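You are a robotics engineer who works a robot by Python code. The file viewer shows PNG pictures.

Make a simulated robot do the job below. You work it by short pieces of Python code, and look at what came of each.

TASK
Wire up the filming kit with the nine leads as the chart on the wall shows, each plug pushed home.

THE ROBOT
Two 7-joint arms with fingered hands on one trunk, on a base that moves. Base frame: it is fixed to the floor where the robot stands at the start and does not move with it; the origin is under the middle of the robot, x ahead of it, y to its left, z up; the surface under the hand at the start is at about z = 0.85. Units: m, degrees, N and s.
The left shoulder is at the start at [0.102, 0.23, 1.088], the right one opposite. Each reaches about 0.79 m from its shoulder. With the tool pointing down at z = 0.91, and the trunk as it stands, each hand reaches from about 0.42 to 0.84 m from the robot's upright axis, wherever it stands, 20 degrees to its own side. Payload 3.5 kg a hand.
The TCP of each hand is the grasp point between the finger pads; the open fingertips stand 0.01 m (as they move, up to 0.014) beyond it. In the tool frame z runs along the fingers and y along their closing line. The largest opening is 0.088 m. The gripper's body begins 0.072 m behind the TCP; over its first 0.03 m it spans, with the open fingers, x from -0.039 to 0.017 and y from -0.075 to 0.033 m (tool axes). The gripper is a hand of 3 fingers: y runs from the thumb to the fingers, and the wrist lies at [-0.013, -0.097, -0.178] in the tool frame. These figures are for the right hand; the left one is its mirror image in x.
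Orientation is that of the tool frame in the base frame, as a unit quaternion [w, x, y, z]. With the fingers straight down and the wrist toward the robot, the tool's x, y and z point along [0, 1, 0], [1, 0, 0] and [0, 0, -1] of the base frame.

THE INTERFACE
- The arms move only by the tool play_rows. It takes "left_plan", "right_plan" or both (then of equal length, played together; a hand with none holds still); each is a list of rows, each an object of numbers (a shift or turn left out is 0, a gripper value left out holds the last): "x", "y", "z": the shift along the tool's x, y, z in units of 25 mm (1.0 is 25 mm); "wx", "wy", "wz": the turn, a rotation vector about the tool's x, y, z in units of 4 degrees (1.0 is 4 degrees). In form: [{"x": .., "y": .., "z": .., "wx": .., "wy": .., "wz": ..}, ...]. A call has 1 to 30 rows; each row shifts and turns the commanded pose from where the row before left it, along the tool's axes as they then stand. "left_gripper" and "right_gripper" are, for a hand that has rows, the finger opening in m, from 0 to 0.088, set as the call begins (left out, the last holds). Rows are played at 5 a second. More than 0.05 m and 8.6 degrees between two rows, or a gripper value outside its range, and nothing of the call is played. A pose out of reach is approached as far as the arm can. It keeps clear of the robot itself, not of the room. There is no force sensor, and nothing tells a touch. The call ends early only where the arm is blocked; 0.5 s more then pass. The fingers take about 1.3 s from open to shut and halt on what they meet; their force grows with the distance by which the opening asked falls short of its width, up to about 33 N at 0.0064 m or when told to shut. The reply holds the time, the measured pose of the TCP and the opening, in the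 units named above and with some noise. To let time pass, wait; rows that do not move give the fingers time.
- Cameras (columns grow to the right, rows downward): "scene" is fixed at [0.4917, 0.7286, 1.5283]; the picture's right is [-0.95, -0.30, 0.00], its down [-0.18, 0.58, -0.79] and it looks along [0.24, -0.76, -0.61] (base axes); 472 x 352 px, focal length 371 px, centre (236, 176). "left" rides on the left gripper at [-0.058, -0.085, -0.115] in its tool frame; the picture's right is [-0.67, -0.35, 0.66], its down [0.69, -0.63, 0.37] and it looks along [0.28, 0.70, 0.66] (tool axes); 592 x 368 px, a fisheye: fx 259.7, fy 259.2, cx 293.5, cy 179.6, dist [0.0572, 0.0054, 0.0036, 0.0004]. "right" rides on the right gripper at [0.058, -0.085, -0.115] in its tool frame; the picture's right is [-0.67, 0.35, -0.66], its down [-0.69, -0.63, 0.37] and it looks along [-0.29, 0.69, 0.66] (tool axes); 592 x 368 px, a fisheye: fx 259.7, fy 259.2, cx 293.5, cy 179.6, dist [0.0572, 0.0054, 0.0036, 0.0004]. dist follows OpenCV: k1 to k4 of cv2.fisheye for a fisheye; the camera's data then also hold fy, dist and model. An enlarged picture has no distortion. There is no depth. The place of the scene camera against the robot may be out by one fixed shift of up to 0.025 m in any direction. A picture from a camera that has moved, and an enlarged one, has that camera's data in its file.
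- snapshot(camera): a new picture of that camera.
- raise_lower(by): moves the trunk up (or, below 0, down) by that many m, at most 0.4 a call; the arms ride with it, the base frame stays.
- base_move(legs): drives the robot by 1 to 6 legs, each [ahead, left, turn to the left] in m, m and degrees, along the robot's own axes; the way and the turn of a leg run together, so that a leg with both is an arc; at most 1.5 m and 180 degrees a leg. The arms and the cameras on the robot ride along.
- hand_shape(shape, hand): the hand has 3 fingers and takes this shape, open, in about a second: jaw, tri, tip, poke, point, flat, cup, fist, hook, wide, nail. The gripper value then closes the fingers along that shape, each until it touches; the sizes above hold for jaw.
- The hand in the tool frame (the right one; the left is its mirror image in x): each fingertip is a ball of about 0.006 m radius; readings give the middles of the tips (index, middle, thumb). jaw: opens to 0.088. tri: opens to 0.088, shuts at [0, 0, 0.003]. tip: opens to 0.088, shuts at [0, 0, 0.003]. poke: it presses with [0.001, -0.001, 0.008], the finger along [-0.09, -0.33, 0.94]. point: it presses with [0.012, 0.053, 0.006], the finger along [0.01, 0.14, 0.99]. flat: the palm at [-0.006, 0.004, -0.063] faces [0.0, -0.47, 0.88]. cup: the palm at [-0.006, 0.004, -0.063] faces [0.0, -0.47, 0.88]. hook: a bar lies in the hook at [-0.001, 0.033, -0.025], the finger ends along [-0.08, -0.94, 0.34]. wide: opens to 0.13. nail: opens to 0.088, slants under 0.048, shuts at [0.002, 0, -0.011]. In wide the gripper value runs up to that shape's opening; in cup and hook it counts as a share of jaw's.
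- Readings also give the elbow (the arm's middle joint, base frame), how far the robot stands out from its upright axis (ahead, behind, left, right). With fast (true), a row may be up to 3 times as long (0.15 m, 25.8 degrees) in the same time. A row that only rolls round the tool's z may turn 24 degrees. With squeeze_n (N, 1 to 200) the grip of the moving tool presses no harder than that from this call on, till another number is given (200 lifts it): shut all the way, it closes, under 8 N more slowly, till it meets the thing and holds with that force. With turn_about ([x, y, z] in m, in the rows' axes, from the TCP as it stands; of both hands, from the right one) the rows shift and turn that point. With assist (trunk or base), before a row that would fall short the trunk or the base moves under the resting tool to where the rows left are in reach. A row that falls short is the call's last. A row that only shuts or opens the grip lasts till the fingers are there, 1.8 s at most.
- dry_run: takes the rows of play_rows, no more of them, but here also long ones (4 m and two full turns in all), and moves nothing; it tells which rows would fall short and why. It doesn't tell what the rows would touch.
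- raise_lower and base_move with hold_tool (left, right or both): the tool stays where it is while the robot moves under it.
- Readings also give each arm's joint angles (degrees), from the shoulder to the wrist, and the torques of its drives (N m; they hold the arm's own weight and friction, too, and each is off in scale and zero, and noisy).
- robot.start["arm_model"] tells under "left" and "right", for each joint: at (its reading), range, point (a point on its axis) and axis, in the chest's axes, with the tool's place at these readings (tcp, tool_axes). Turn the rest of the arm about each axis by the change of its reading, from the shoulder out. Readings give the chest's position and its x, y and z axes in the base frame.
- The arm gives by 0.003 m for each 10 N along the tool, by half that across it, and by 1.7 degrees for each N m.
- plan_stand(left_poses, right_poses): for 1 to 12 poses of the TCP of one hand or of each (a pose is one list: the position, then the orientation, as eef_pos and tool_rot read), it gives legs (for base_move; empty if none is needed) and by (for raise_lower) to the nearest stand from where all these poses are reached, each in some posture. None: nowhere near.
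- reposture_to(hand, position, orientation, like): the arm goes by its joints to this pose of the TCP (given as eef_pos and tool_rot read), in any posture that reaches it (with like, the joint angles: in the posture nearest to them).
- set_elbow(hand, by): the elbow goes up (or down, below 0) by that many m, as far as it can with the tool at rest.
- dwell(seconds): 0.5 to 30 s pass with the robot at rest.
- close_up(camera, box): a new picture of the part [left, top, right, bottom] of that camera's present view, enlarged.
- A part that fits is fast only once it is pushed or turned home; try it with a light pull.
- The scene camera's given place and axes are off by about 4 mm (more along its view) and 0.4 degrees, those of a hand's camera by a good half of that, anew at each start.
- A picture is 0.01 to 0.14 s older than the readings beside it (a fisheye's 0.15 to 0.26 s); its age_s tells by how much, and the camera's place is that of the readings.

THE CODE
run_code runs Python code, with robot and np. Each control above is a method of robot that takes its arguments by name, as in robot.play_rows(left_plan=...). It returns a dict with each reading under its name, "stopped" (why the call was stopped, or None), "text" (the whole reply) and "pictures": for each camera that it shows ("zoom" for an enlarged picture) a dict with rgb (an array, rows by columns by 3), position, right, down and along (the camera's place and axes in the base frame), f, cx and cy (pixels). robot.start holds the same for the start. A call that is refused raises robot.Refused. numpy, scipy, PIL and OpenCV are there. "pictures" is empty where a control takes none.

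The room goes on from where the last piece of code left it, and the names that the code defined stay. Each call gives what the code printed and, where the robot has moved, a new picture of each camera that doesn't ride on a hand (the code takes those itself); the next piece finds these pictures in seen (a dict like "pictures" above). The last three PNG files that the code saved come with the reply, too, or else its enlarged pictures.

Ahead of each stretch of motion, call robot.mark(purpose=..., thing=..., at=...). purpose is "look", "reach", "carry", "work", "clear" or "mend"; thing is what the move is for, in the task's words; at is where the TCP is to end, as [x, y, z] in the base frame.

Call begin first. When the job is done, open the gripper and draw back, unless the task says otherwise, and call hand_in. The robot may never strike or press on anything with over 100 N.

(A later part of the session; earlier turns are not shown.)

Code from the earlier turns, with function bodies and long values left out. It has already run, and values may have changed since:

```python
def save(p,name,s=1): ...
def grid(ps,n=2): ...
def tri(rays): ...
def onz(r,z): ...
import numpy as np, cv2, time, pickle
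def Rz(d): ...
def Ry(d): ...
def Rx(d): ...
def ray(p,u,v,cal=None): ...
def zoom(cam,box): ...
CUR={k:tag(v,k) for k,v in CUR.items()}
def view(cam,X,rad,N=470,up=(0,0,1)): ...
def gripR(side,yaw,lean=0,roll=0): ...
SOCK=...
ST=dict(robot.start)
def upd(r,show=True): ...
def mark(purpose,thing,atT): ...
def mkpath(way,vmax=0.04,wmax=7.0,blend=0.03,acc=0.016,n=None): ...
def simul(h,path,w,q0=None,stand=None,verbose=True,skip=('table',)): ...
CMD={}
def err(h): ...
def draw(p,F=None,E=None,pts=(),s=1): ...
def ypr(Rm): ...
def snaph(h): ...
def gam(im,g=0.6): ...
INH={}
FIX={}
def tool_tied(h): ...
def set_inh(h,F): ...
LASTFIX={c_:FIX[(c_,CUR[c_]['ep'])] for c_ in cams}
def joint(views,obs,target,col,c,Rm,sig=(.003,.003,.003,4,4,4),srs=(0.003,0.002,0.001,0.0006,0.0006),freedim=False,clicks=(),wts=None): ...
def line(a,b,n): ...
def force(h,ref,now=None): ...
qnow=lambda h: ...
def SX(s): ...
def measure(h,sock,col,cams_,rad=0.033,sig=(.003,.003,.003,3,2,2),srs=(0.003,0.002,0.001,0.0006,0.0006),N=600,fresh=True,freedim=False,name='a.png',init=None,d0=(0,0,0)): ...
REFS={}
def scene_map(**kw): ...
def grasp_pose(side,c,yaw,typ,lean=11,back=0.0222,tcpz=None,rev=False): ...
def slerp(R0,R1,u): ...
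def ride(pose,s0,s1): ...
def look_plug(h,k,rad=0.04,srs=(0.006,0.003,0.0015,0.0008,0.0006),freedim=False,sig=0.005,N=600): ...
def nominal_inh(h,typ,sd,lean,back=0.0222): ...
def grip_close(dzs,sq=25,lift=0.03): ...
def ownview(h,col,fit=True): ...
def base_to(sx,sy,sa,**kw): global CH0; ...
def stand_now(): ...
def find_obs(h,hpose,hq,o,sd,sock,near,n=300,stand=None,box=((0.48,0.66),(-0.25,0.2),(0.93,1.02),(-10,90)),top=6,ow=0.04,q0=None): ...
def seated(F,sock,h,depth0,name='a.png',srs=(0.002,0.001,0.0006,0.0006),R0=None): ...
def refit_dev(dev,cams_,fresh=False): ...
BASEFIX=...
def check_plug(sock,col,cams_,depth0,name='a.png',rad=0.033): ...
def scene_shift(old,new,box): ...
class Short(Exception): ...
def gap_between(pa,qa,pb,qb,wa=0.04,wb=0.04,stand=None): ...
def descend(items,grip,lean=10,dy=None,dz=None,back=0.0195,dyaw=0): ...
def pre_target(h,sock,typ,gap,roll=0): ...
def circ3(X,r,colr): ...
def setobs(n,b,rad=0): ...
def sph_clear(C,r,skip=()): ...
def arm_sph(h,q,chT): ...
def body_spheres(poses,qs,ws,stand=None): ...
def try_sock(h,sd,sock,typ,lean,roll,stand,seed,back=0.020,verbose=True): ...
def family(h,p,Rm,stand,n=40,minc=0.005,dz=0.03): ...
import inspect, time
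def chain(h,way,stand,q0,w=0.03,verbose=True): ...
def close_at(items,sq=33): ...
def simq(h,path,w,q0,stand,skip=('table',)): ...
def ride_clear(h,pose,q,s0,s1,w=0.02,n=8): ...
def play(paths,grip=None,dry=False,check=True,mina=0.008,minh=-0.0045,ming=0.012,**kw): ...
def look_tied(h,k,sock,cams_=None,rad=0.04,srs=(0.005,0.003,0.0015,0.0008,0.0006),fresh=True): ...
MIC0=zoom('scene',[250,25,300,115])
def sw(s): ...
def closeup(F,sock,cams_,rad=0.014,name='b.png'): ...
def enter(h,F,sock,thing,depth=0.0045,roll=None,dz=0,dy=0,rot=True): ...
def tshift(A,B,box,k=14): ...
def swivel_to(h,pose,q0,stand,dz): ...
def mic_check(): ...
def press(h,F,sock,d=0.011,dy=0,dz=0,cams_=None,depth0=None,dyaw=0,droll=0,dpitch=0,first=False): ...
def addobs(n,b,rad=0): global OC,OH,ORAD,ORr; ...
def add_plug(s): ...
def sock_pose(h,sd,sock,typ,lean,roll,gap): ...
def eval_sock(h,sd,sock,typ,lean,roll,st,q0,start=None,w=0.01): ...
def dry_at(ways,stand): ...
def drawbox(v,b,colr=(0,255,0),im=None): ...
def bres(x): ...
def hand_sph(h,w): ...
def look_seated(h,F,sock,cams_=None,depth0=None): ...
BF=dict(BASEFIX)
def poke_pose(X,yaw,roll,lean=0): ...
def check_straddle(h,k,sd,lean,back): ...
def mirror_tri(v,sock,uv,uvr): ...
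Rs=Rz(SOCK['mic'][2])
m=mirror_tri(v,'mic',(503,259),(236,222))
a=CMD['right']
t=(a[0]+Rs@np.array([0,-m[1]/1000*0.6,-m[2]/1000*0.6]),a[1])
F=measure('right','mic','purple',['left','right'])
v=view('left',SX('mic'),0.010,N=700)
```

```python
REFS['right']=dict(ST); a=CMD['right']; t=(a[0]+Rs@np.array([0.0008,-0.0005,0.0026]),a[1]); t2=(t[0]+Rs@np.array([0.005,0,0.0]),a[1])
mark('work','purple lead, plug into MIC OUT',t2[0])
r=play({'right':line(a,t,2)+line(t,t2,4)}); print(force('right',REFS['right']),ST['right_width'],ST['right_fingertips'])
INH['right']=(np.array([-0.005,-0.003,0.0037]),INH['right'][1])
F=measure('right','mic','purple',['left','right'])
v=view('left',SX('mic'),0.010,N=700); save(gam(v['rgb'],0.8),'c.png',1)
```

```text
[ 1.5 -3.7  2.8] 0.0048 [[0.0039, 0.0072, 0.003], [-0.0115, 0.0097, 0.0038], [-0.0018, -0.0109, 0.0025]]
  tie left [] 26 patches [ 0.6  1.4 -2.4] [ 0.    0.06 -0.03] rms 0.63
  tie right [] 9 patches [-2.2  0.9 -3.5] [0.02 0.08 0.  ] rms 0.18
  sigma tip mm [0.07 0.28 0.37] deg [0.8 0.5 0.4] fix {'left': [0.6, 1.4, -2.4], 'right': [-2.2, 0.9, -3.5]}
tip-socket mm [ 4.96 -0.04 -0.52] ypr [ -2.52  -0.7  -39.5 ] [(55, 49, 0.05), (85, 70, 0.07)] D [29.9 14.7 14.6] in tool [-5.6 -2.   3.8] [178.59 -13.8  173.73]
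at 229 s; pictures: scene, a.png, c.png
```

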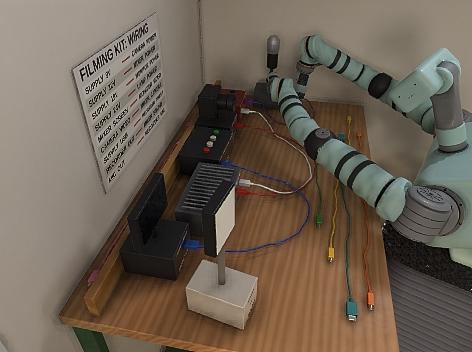

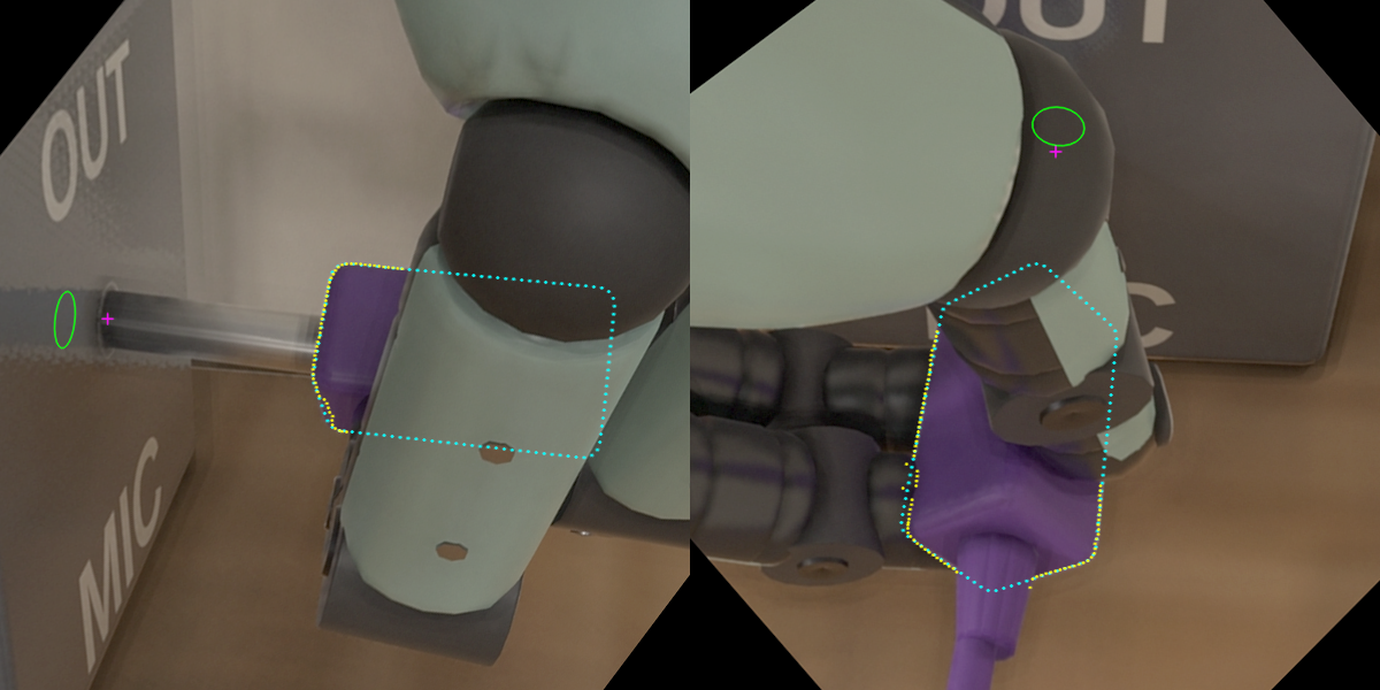

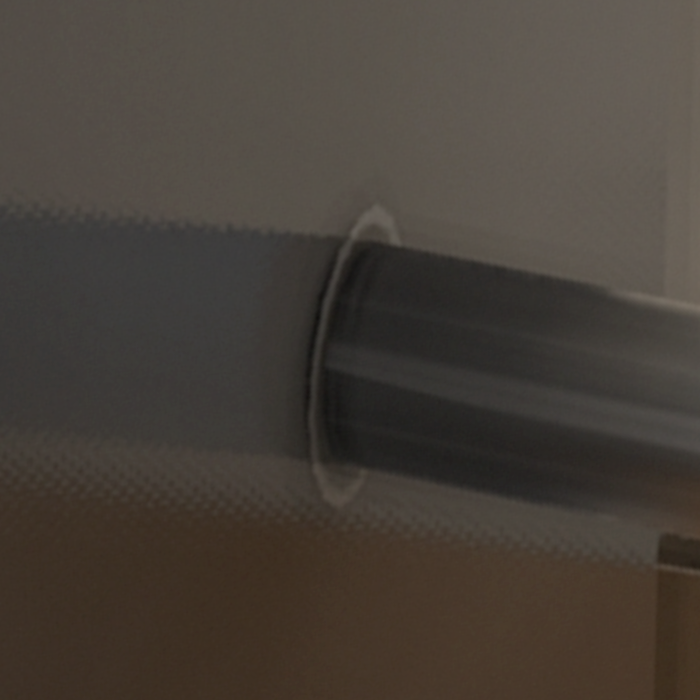

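```python
set_inh('right',F); a=CMD['right']; b=(a[0]+Rs@[0.0205,-0.0016,0.0003],a[1]); m_=(a[0]+Rs@[0.006,-0.0012,0.0002],a[1]); l=CMD['left']; l2=(l[0]+[0,0.0005,-0.004],l[1])
pr=mkpath([a,m_,b],vmax=0.004,acc=0.002,blend=0.003)+[b]
r=play({'right':pr,'left':line(l,l2,4)},minh=-0.016); print('force',force('right',REFS['right']),err('right'),'left',force('left',REFS['left']),err('left'))
G=look_seated('right',F,'mic',['left','right'],depth0=0.024); save(gam(CUR['left']['rgb'],0.7),'c.png',2)
```

```text
force [16.1 -4.5  1.6] (array([-5.2,  0.2, -0.2]), array([ 0.07,  0.5 , -0.03])) left [-2.7  2.3 -7.8] (array([-3.1,  1.4,  5.8]), array([-0.19, -0.41, -0.19]))
  tie left [] 20 patches [ 1.7 -0.6 -0.8] [-0.01  0.02 -0.05] rms 0.17
  tie right [] 4 patches [-1.9  1.2 -2.1] [0.01 0.04 0.01] rms 0.06
tip-socket mm [18.44  0.11  0.49] ypr [ -0.76  -1.44 -39.17] [(3, 3, 0.06), (97, 81, 0.09)] D [29.9 14.7 14.6] in tool [-3.2 -1.9  3.7] [177.83 -12.06 174.45]
at 231 s; pictures: scene, a.png, c.png
```

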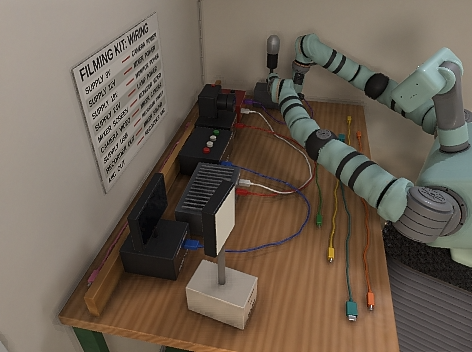

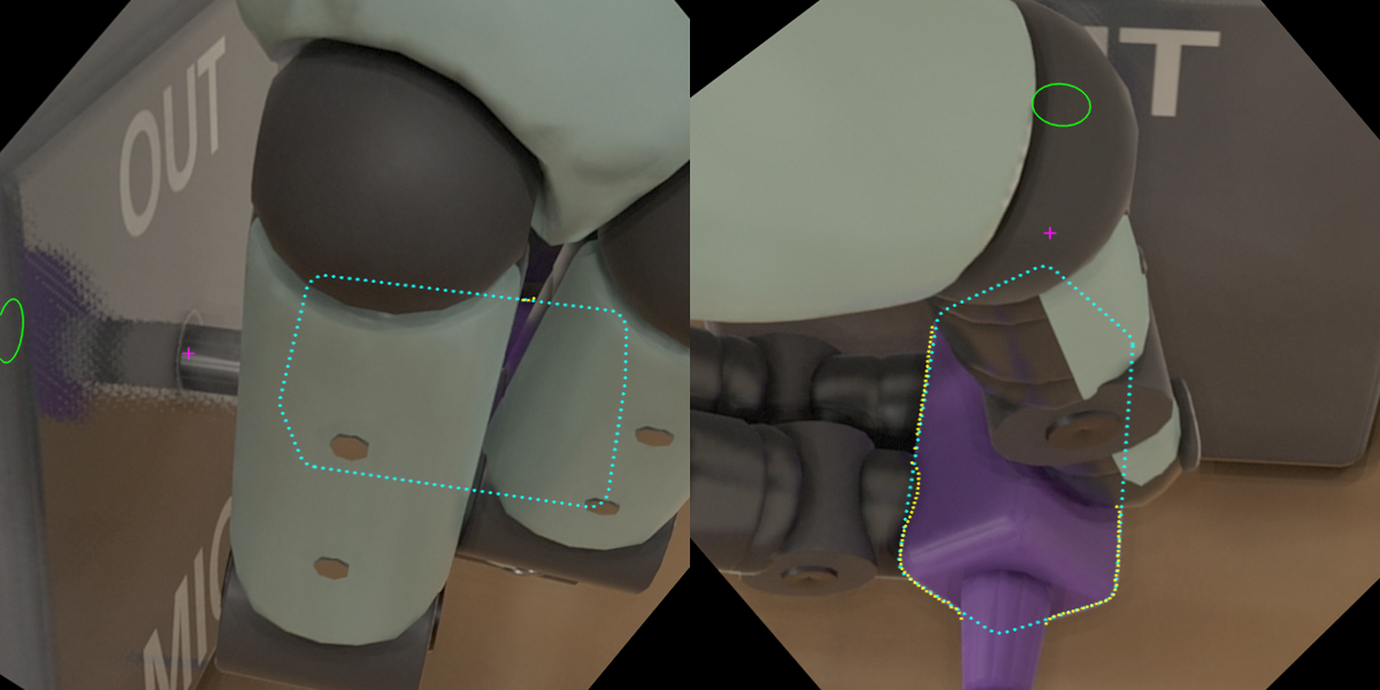

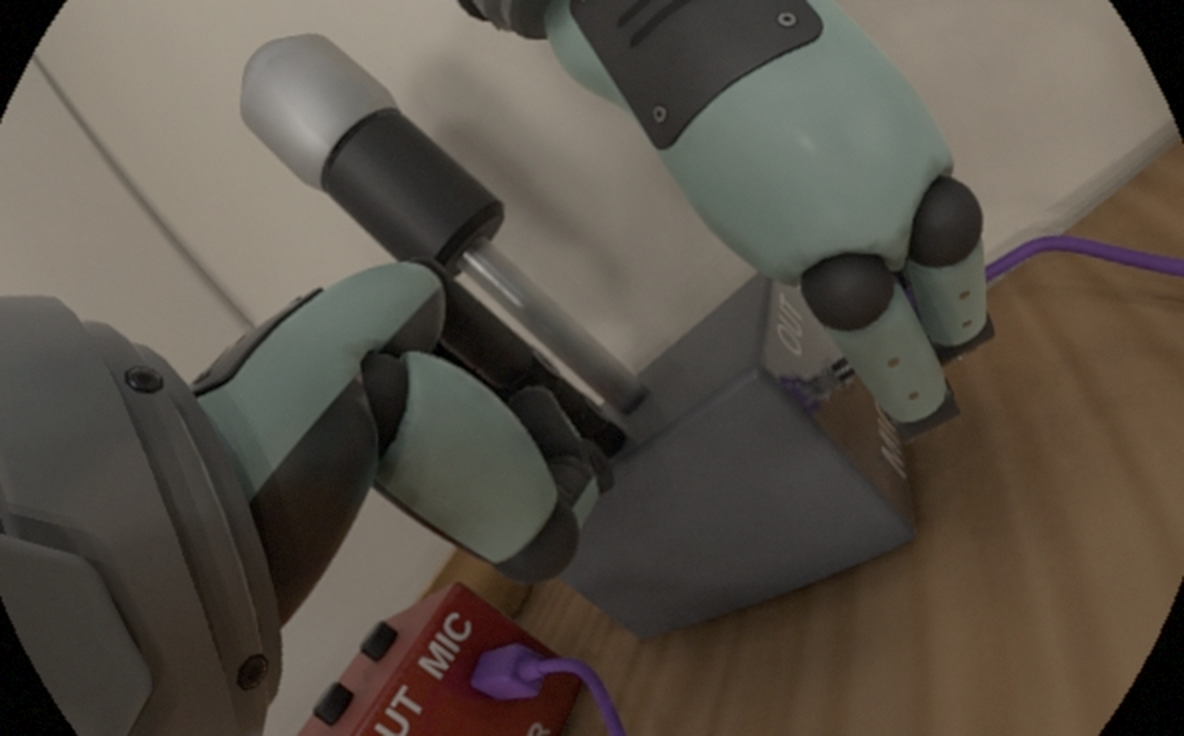

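```python
def twist(pose,sock,deg,d=(0,0,0)):
    Rs=Rz(SOCK[sock][2]); Q=Rs@Rx(deg)@Rs.T; S=SX(sock)-(tool_tied('right')[0]-CMD['right'][0])*np.array([0,1,1]) if False else None
    pv=pose[0]+pose[1]@INH[TW][0]; return pv+Q@(pose[0]-pv)+Rs@np.array(d,float),Q@pose[1]
TW='right'; set_inh('right',G); a=CMD['right']; t1=twist(a,'mic',-5,(0,0,0.0012)); t2=twist(a,'mic',2,(0.0005,0,0.0012))
r=play({'right':line(a,t1,3)+line(t1,t2,3)+[t2]},minh=-0.016,check=False); print('force',force('right',REFS['right']),err('right'),'left',force('left',REFS['left']),err('left'))
G=look_seated('right',G,'mic',['left','right'],depth0=0.021)
v=view('left',SX('mic'),0.014,N=700); save(gam(v['rgb'],0.8),'c.png',1)
```

```text
force [11.8 -2.7  4.3] (array([-4.4,  2.5, -0.7]), array([-0.14,  0.28,  0.  ])) left [-3.1  3.5 -8.7] (array([-1.4,  1.1,  7.3]), array([-0.2 , -0.31, -0.23]))
  tie left [] 10 patches [ 1.2  0.8 -1.9] [ 0.05 -0.05 -0.02] rms 0.21
  tie right [] 4 patches [-1.6  1.7 -1.7] [0.02 0.03 0.02] rms 0.07
tip-socket mm [20.71 -0.27  0.32] ypr [ -1.79  -0.75 -37.06] [(7, 7, 0.05), (93, 79, 0.13)] D [29.9 14.7 14.6] in tool [-3.1 -1.9  4.2] [178.14 -13.34 174.61]
at 233 s; pictures: scene, a.png, c.png
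```

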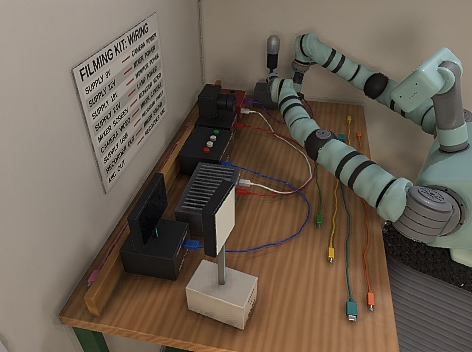

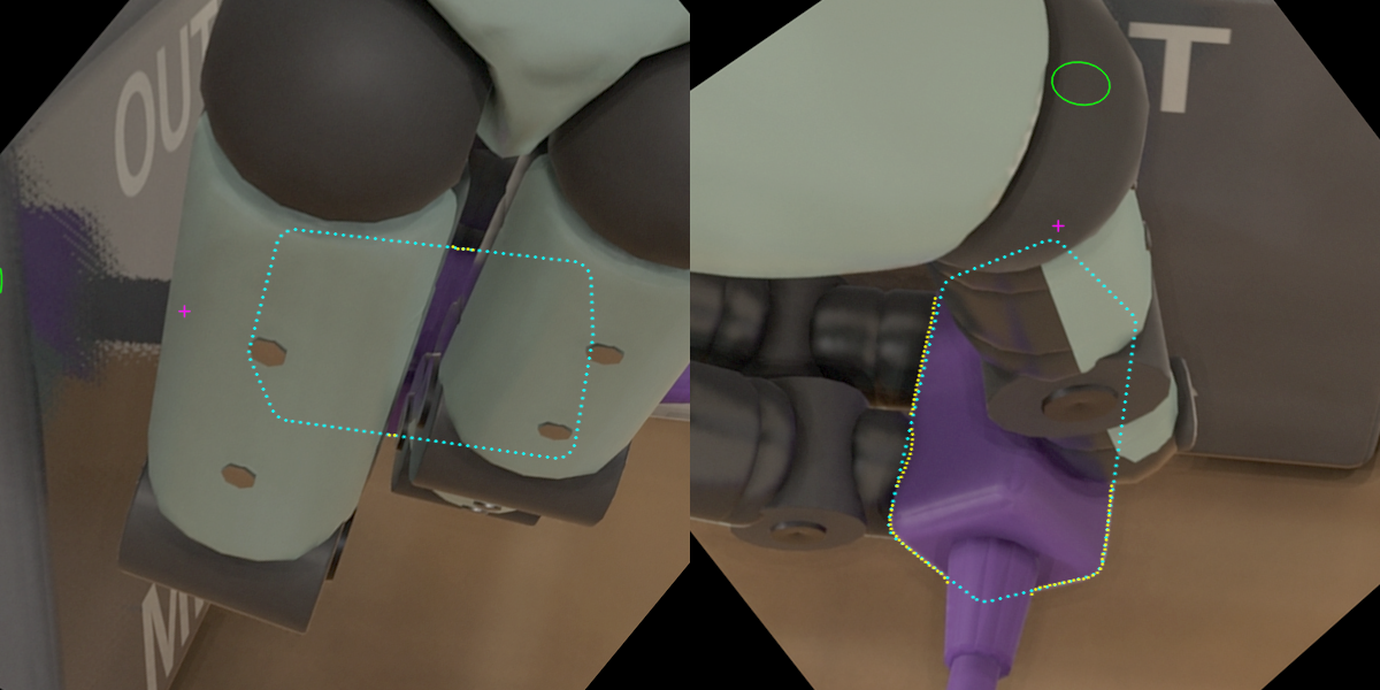

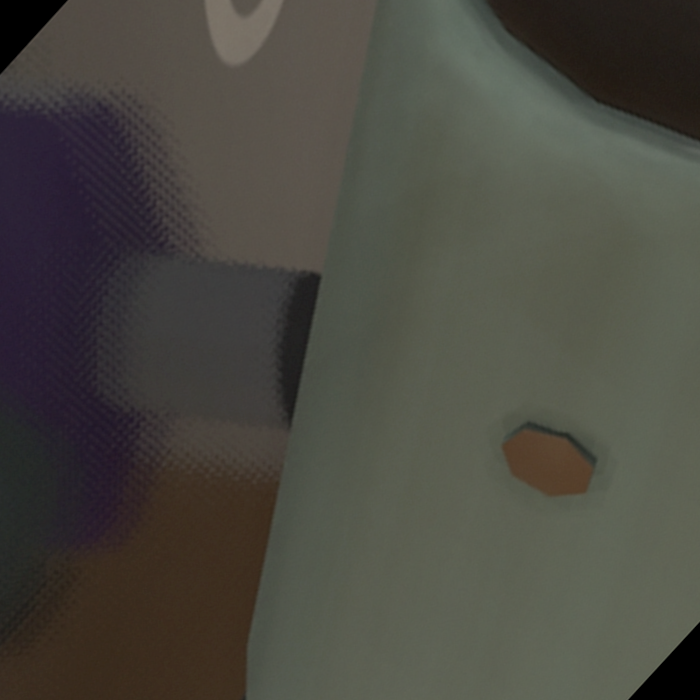

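```python
set_inh('right',G); a=CMD['right']; w_=[a,twist(a,'mic',-5,(0.003,0,0)),twist(a,'mic',1,(0.006,0,0)),twist(a,'mic',-4,(0.0085,0,0)),twist(a,'mic',1,(0.0105,0,0))]
pr=sum([line(w_[i],w_[i+1],2) for i in range(4)],[])+[w_[-1]]
r=play({'right':pr},minh=-0.018,check=False); print('force',force('right',REFS['right']),err('right'),'left',force('left',REFS['left']),err('left'))
G=look_seated('right',G,'mic',['left','right'],depth0=0.028); save(gam(CUR['left']['rgb'],0.7),'c.png',2)
```

```text
force [16.7 -3.2  6.4] (array([-2.8,  1.4, -0.5]), array([-0.41,  0.48,  0.03])) left [-3.3  2.9 -8.8] (array([-1.6,  1.1,  7.3]), array([-0.19, -0.41, -0.19]))
  tie left [] 3 patches [ 0.9  1.4 -1.1] [ 0.02 -0.    0.02] rms 0.35
  tie right [] 4 patches [-1.5  1.9 -3. ] [0.02 0.02 0.02] rms 0.15
tip-socket mm [29.31  0.05 -0.23] ypr [ -0.69   0.65 -36.6 ] [(9, 8, 0.06), (93, 78, 0.12)] D [29.9 14.7 14.6] in tool [-1.5 -2.4  3.2] [176.49 -13.72 174.69]
at 235 s; pictures: scene, a.png, c.png
```

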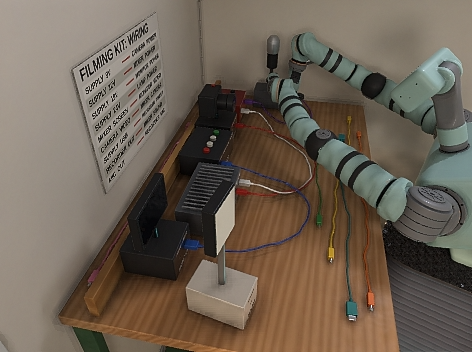

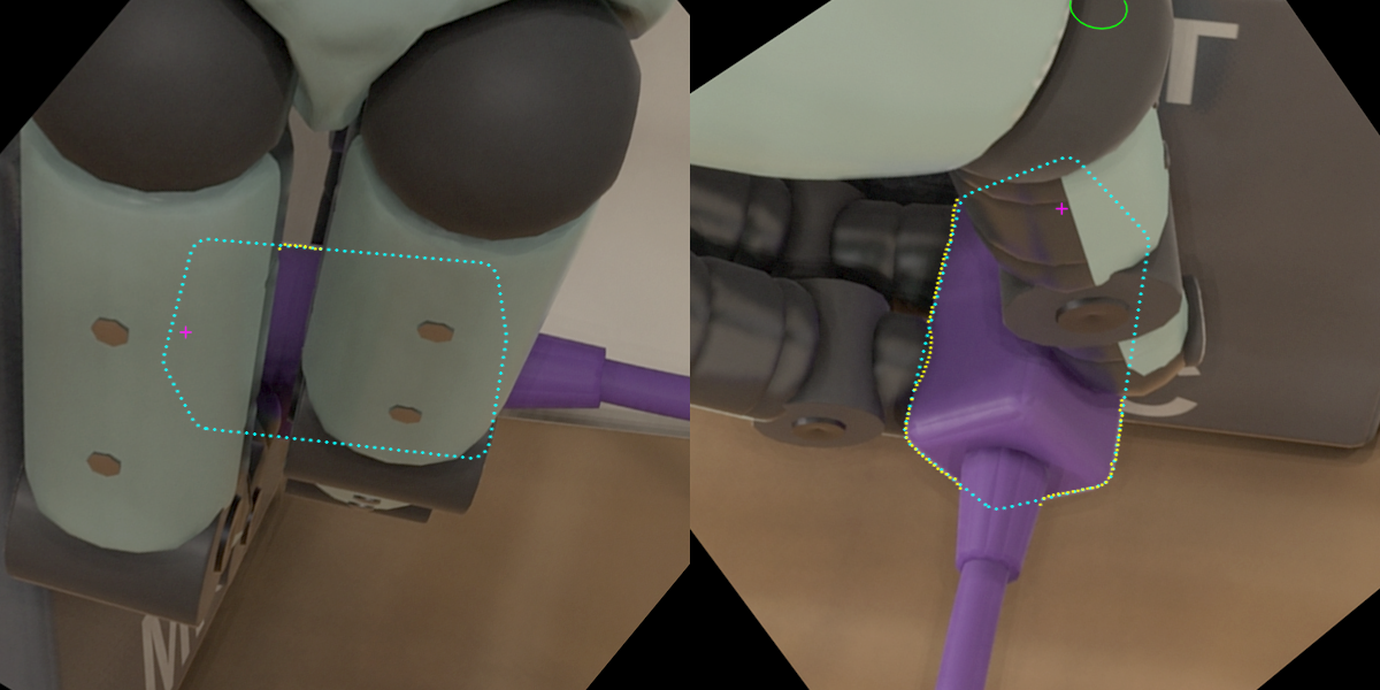

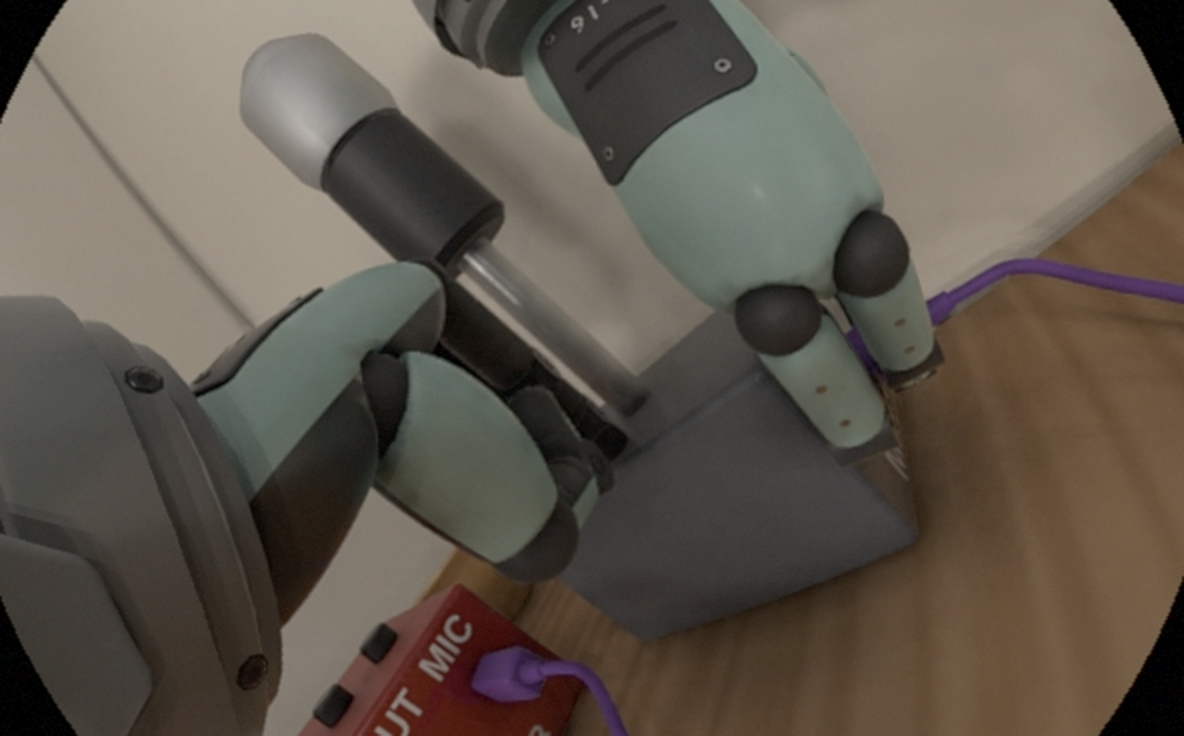

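```python
set_inh('right',G); a=CMD['right']; w_=[a,twist(a,'mic',-4,(0.001,0,0)),twist(a,'mic',0,(0.0015,0,-0.0005))]
r=play({'right':line(w_[0],w_[1],2)+line(w_[1],w_[2],2)},minh=-0.02,check=False); print('force',force('right',REFS['right']),err('right'))
a=CMD['right']; b=(a[0]+Rs@[-0.009,0.001,-0.0005],a[1])
r=play({'right':line(a,b,3)+[b]},minh=-0.02,check=False); print('force',force('right',REFS['right']),err('right'))
G=look_seated('right',G,'mic',['left','right'],depth0=0.0295)
```

```text
force [14.7 -0.7  2.8] (array([-3.7,  0.7,  0.3]), array([-0.26,  0.13, -0.34]))
force [-12.    4.8  -0.2] (array([1. , 0.1, 0.1]), array([-0.26, -0.26, -0.47]))
  tie left [] 3 patches [-0.1  1.1 -1.1] [0.02 0.01 0.01] rms 0.54
  tie right [] 4 patches [-1.9  1.7 -2. ] [0.   0.03 0.02] rms 0.17
tip-socket mm [29.44 -0.59  0.11] ypr [ -2.    -0.03 -36.42] [(4, 4, 0.17), (89, 73, 0.17)] D [29.9 14.7 14.6] in tool [-4.2 -3.   3.8] [177.27 -14.12 174.55]
at 237 s; pictures: scene, a.png
```

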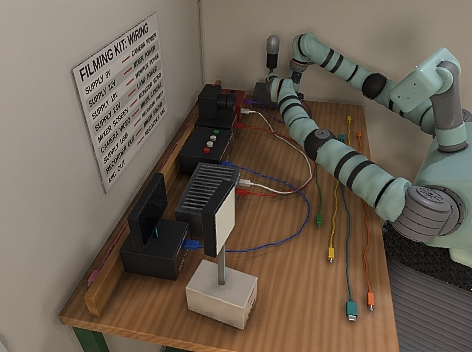

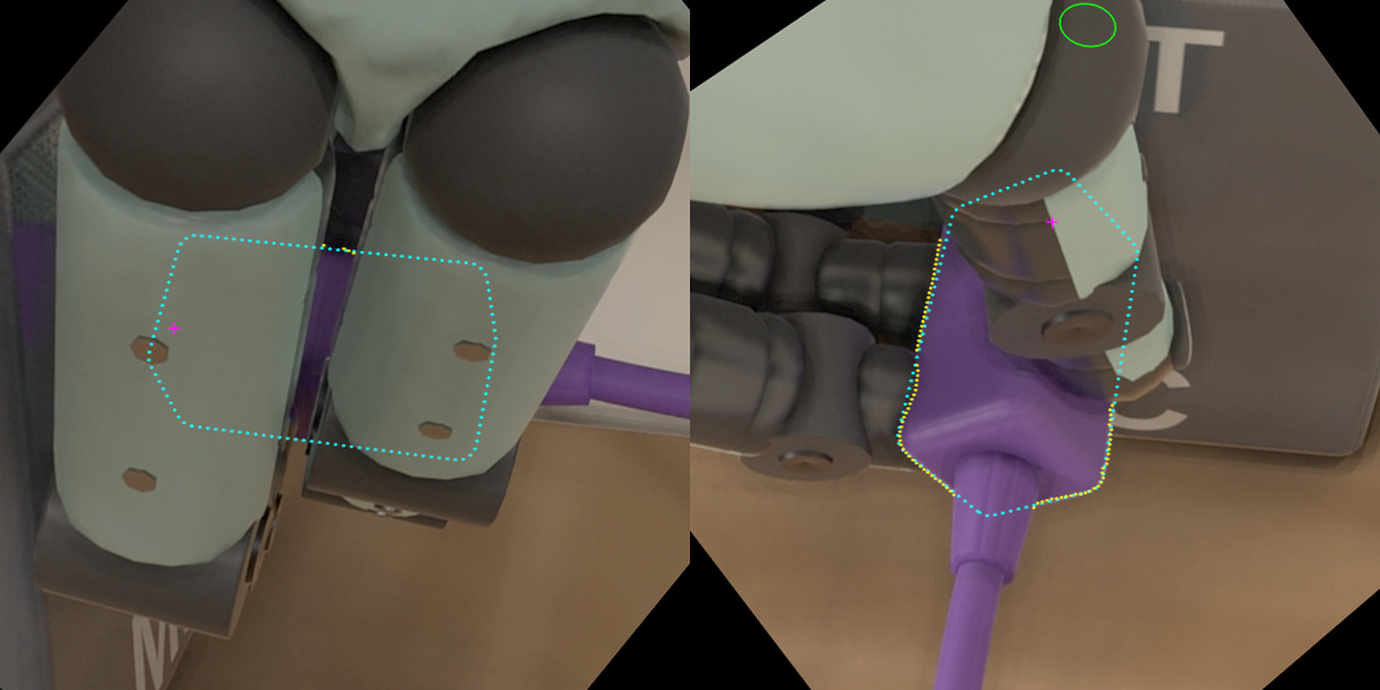

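```python
a=CMD['right']; b=(a[0]+[0.001,0,0],a[1]); end=(a[0]+[-0.035,0.012,0.062],a[1])
pr=[b]*4+mkpath([b,(b[0]+[-0.005,0.008,0.028],b[1]),end],vmax=0.02,acc=0.007,blend=0.015); print(simq('right',pr,0.034,qnow('right'),stand_now())[1:],gap_between(CMD['left'],qnow('left'),end,qnow('right'),0.004,0.034))
mark('clear','purple lead, plug in MIC OUT',end[0])
r=play({'right':pr},{'right':0.034},minh=-0.012,ming=0.004)
BASEFIX['left']=LASTFIX['left']*np.array([1,1,1,0,0,0]); BASEFIX['right']=LASTFIX['right']*np.array([1,1,1,0,0,0])
G=check_plug('mic','purple',['left','right'],0.0295); BASEFIX.update(BF)
v=view('left',SX('mic'),0.016,N=700); save(gam(v['rgb'],0.7),'c.png',1)
```

```text
((0.0019, 'micB', 12, 0), (0.0321, 'wallR', 15, 0), np.float64(0.00010022585842414859), np.float64(24.59352620920953), array([ 0.3132, -0.6536,  1.0057])) 0.059
  tie left [] 25 patches [ 0.8  0.9 -1.5] [ 0.03  0.06 -0.27] rms 0.32
  tie right [] 6 patches [-1.5  2.4 -0.3] [ 0.04  0.09 -0.05] rms 0.63
tip-socket mm [29.71  1.62  0.85] ypr [ 3.26 -1.87 -4.21] [(140, 125, 0.06), (49, 27, 0.27)] D [29.9 14.7 14.6] in tool [-24.4  18.1  72.4] [ 173.74   -9.81 -152.51]
at 241 s; pictures: scene, a.png, c.png
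```

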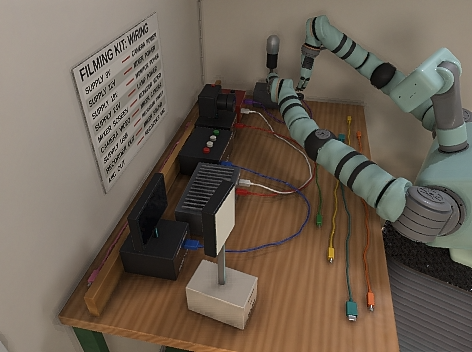

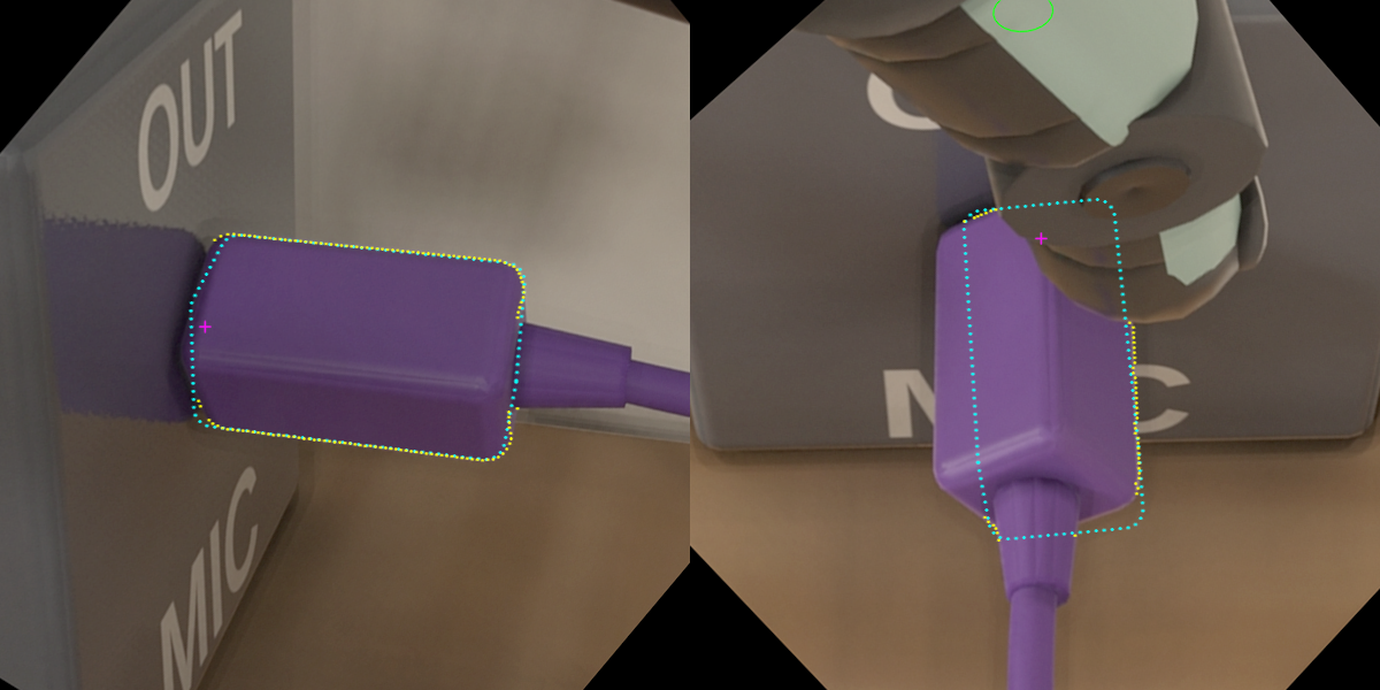

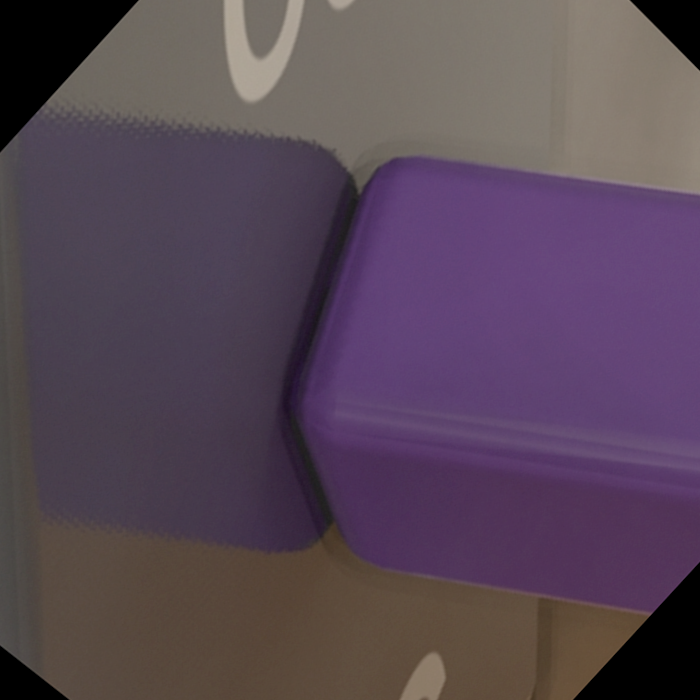

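```python
add_plug('mic'); b=CMD['left']; lp=(np.array([0.665,-0.41,0.995]),gripR('L',28,8,-8))
pl=mkpath([b,(b[0]+[0,0.006,0.022],b[1]),(np.array([0.70,-0.56,0.975]),slerp(b[1],lp[1],0.25)),lp],vmax=0.035,acc=0.008,blend=0.015)
a=CMD['right']; up=(a[0]+[-0.005,0.005,0.02],a[1]); simul('left',pl,0.004)
mark('clear','microphone',lp[0])
r=play({'left':pl},minh=-0.016)
r=upd(robot.hand_shape(shape='jaw',hand='left')); print(ST['left_width'],ST['left_shape'])
snaph('left'); snaph('right'); m=scene_map(); save(m,'a.png',1); mic_check()
save(grid([gam(view(c_,[0.54,-0.47,0.855],0.1,N=600)['rgb'],0.7) for c_ in ('left','right')],2),'b.png',1)
```

```text
left 12 rows; hand (-0.0059, 'micB', 24, 0) arm (0.0461, 'table', 1, 0) ikerr 0.0001 margin (25, 4, 0) q [135.  49. -76.  82. 108. -77.  48.] elbow [ 0.558 -0.034  1.084]
0.0796 jaw
mic head shift px (np.float64(-1.12), np.float64(-8.27), 0.77)
at 245 s; pictures: scene, a.png, b.png
```

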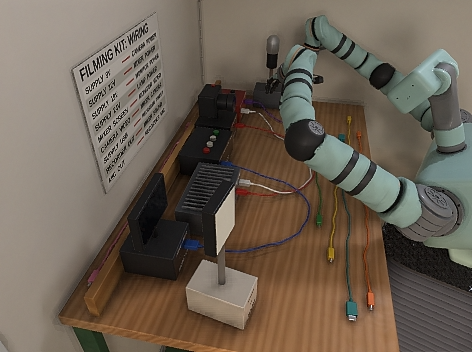

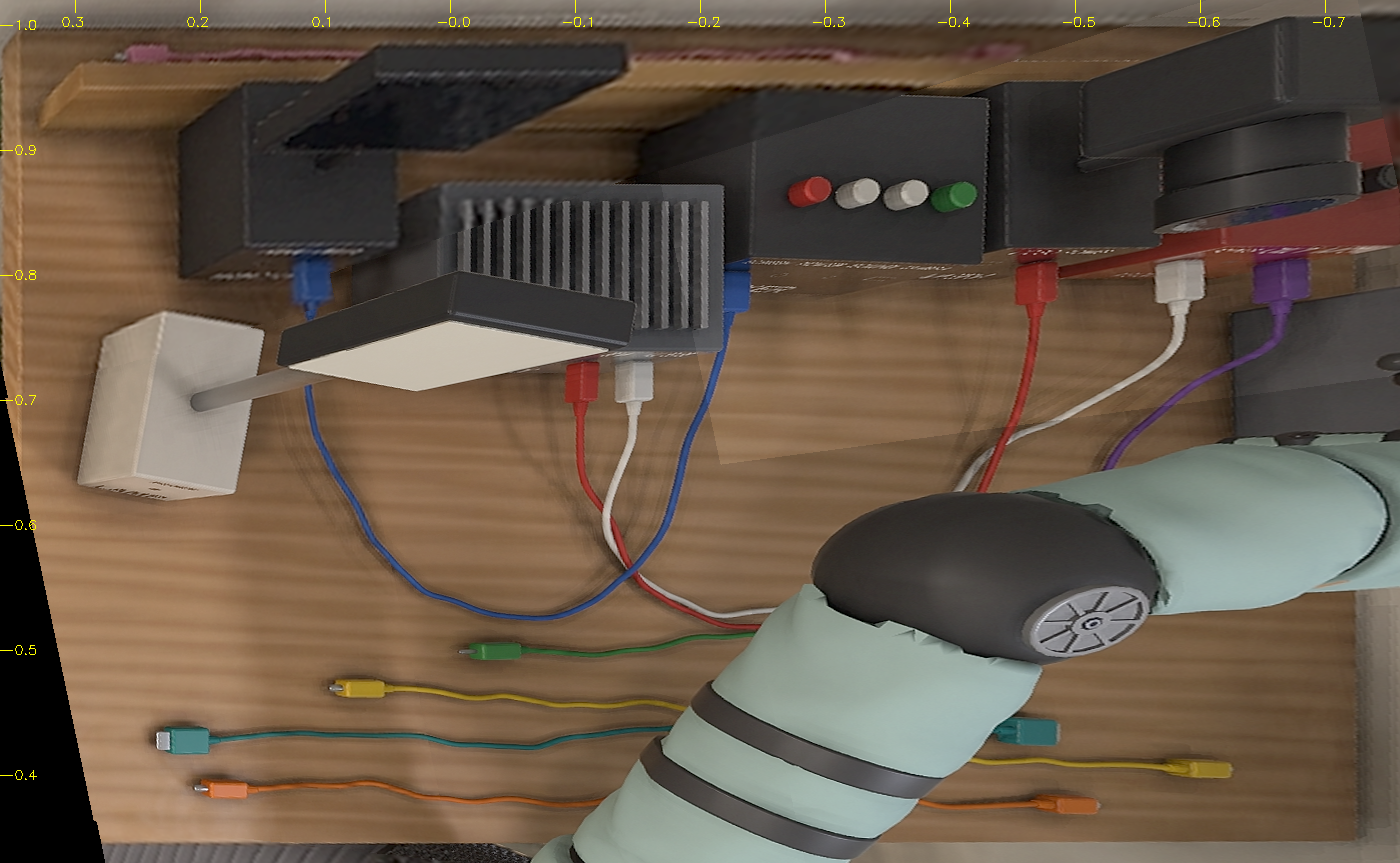

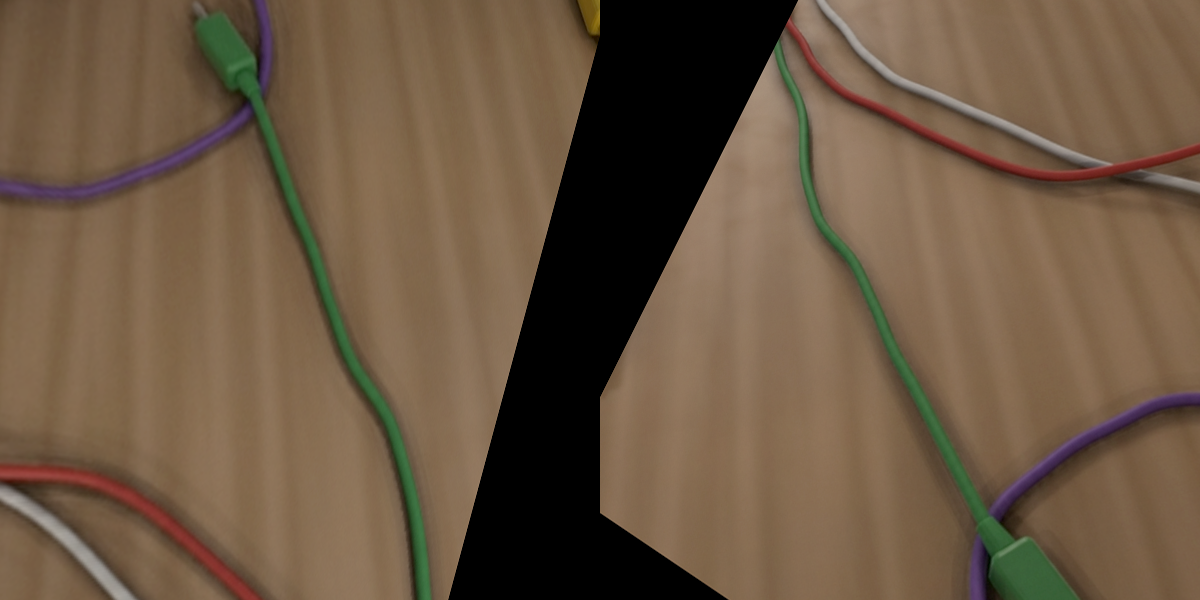

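```python
m1=zoom('scene',[250,25,300,115]); save(np.hstack([cv2.resize(x['rgb'],None,fx=1.45,fy=1.45) for x in (MIC0,m1)]),'a.png',1)
vs={c_:view(c_,[0.565,-0.585,0.857],0.05,N=600) for c_ in ('left','right')}; save(grid([gam(v['rgb'],0.7) for v in vs.values()],2),'b.png',1)
```

```text
at 245 s; pictures: a.png, b.png
```

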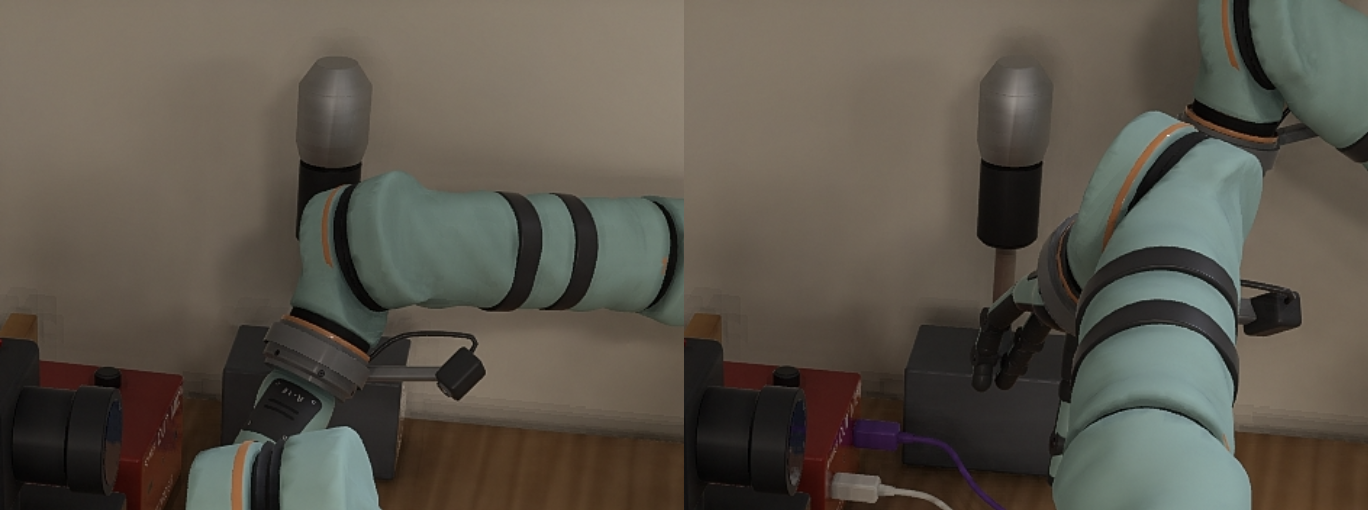

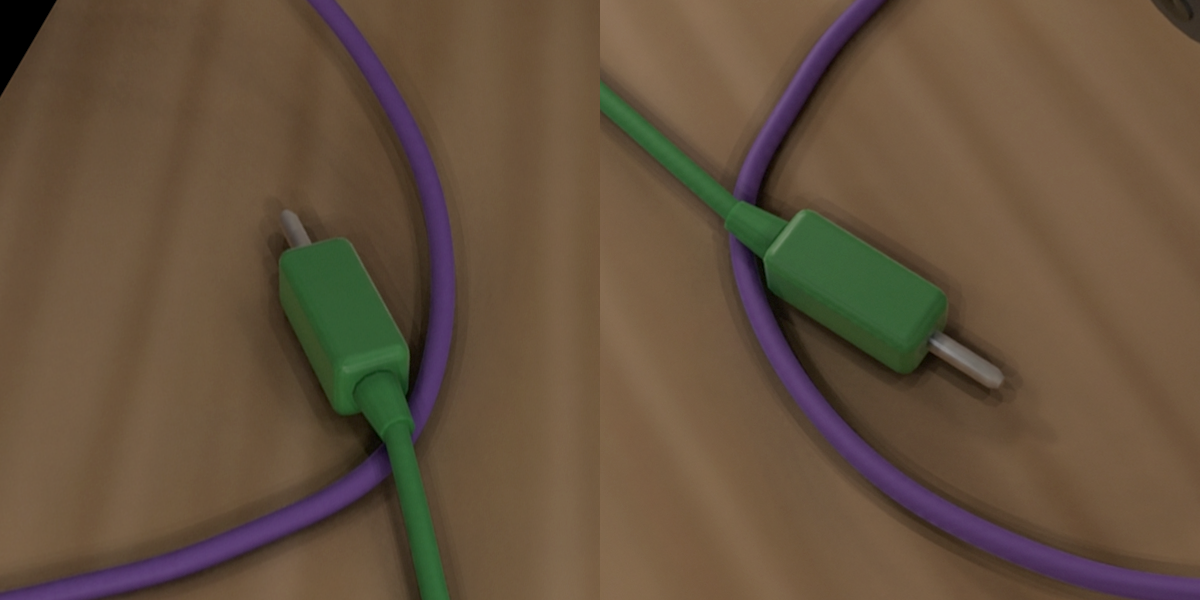

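```python
for c_ in vs: FIX[(c_,CUR[c_]['ep'])]=np.array([0.0005,0.0012,-0.0015,0,0,0])
X,e=tri([ray(vs['left'],345,325),ray(vs['right'],857-600,292)]); print(X,e)
Fg=joint(list(vs.values()),[],'mic','green',X,Rz(-68),sig=(.004,.004,.003,5,8,10),srs=(0.004,0.002,0.001,0.0006,0.0006),freedim=True)
print(Fg['c'],ypr(Fg['R']),Fg['info'],Fg['D']*1000)
T_,e=tri([ray(vs['left'],287,211),ray(vs['right'],1003-600,381)]); print('pin tip',Fg['R'].T@(T_-Fg['c'])*1000,e)
for uv in ((425,400),(436,350),(442,300),(440,250),(430,190),(410,130)):
    o_,d_=ray(vs['left'],*uv)
    print(uv,[(Fg['R'].T@(onz((o_,d_),z)-Fg['c'])*1000).round(1).tolist() for z in (0.852,0.856)])
for uv in ((143,250),(155,310),(185,370),(230,430),(290,485)): print('R',uv,[(Fg['R'].T@(onz(ray(vs['right'],*uv),z)-Fg['c'])*1000).round(1).tolist() for z in (0.852,0.856)])
save(grid([gam(draw(v,Fg,e),0.7) for v,e in zip(vs.values(),Fg['E'])],2),'b.png',1)
```

```text
[ 0.559  -0.5787  0.8555] [1.3, 1.3]
  sigma tip mm [1.42 1.34 1.8 ] deg [0.5 0.4 0.2] fix {'left': [0.9, 0.1, 0.4], 'right': [-0.8, 0.2, -1.1]}
[ 0.5585 -0.5799  0.8571] [-66.97   0.72  -0.03] [(147, 147, 0.04), (148, 143, 0.05)] [29.4522 12.711  12.5526]
pin tip [28.9244 -0.2369  0.6374] [0.32, 0.32]
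(425, 400) [[-15.9, -8.4, -5.3], [-19.2, -6.9, -1.4]]
(436, 350) [[-6.2, -14.4, -5.2], [-9.7, -12.7, -1.2]]
(442, 300) [[4.3, -19.8, -5.1], [0.6, -18.1, -1.1]]
(440, 250) [[15.8, -24.2, -4.9], [11.9, -22.4, -1.0]]
(430, 190) [[30.8, -28.6, -4.7], [26.7, -26.7, -0.8]]
(410, 130) [[47.5, -31.4, -4.5], [43.2, -29.5, -0.6]]
R (143, 250) [[-21.9, -2.5, -5.4], [-20.4, -3.9, -1.4]]
R (155, 310) [[-13.4, -10.5, -5.3], [-12.0, -11.8, -1.3]]
R (185, 370) [[-2.7, -16.5, -5.2], [-1.6, -17.7, -1.1]]
R (230, 430) [[9.6, -21.0, -5.0], [10.5, -22.1, -1.0]]
R (290, 485) [[22.9, -23.2, -4.8], [23.6, -24.3, -0.8]]
at 245 s; pictures: b.png
```

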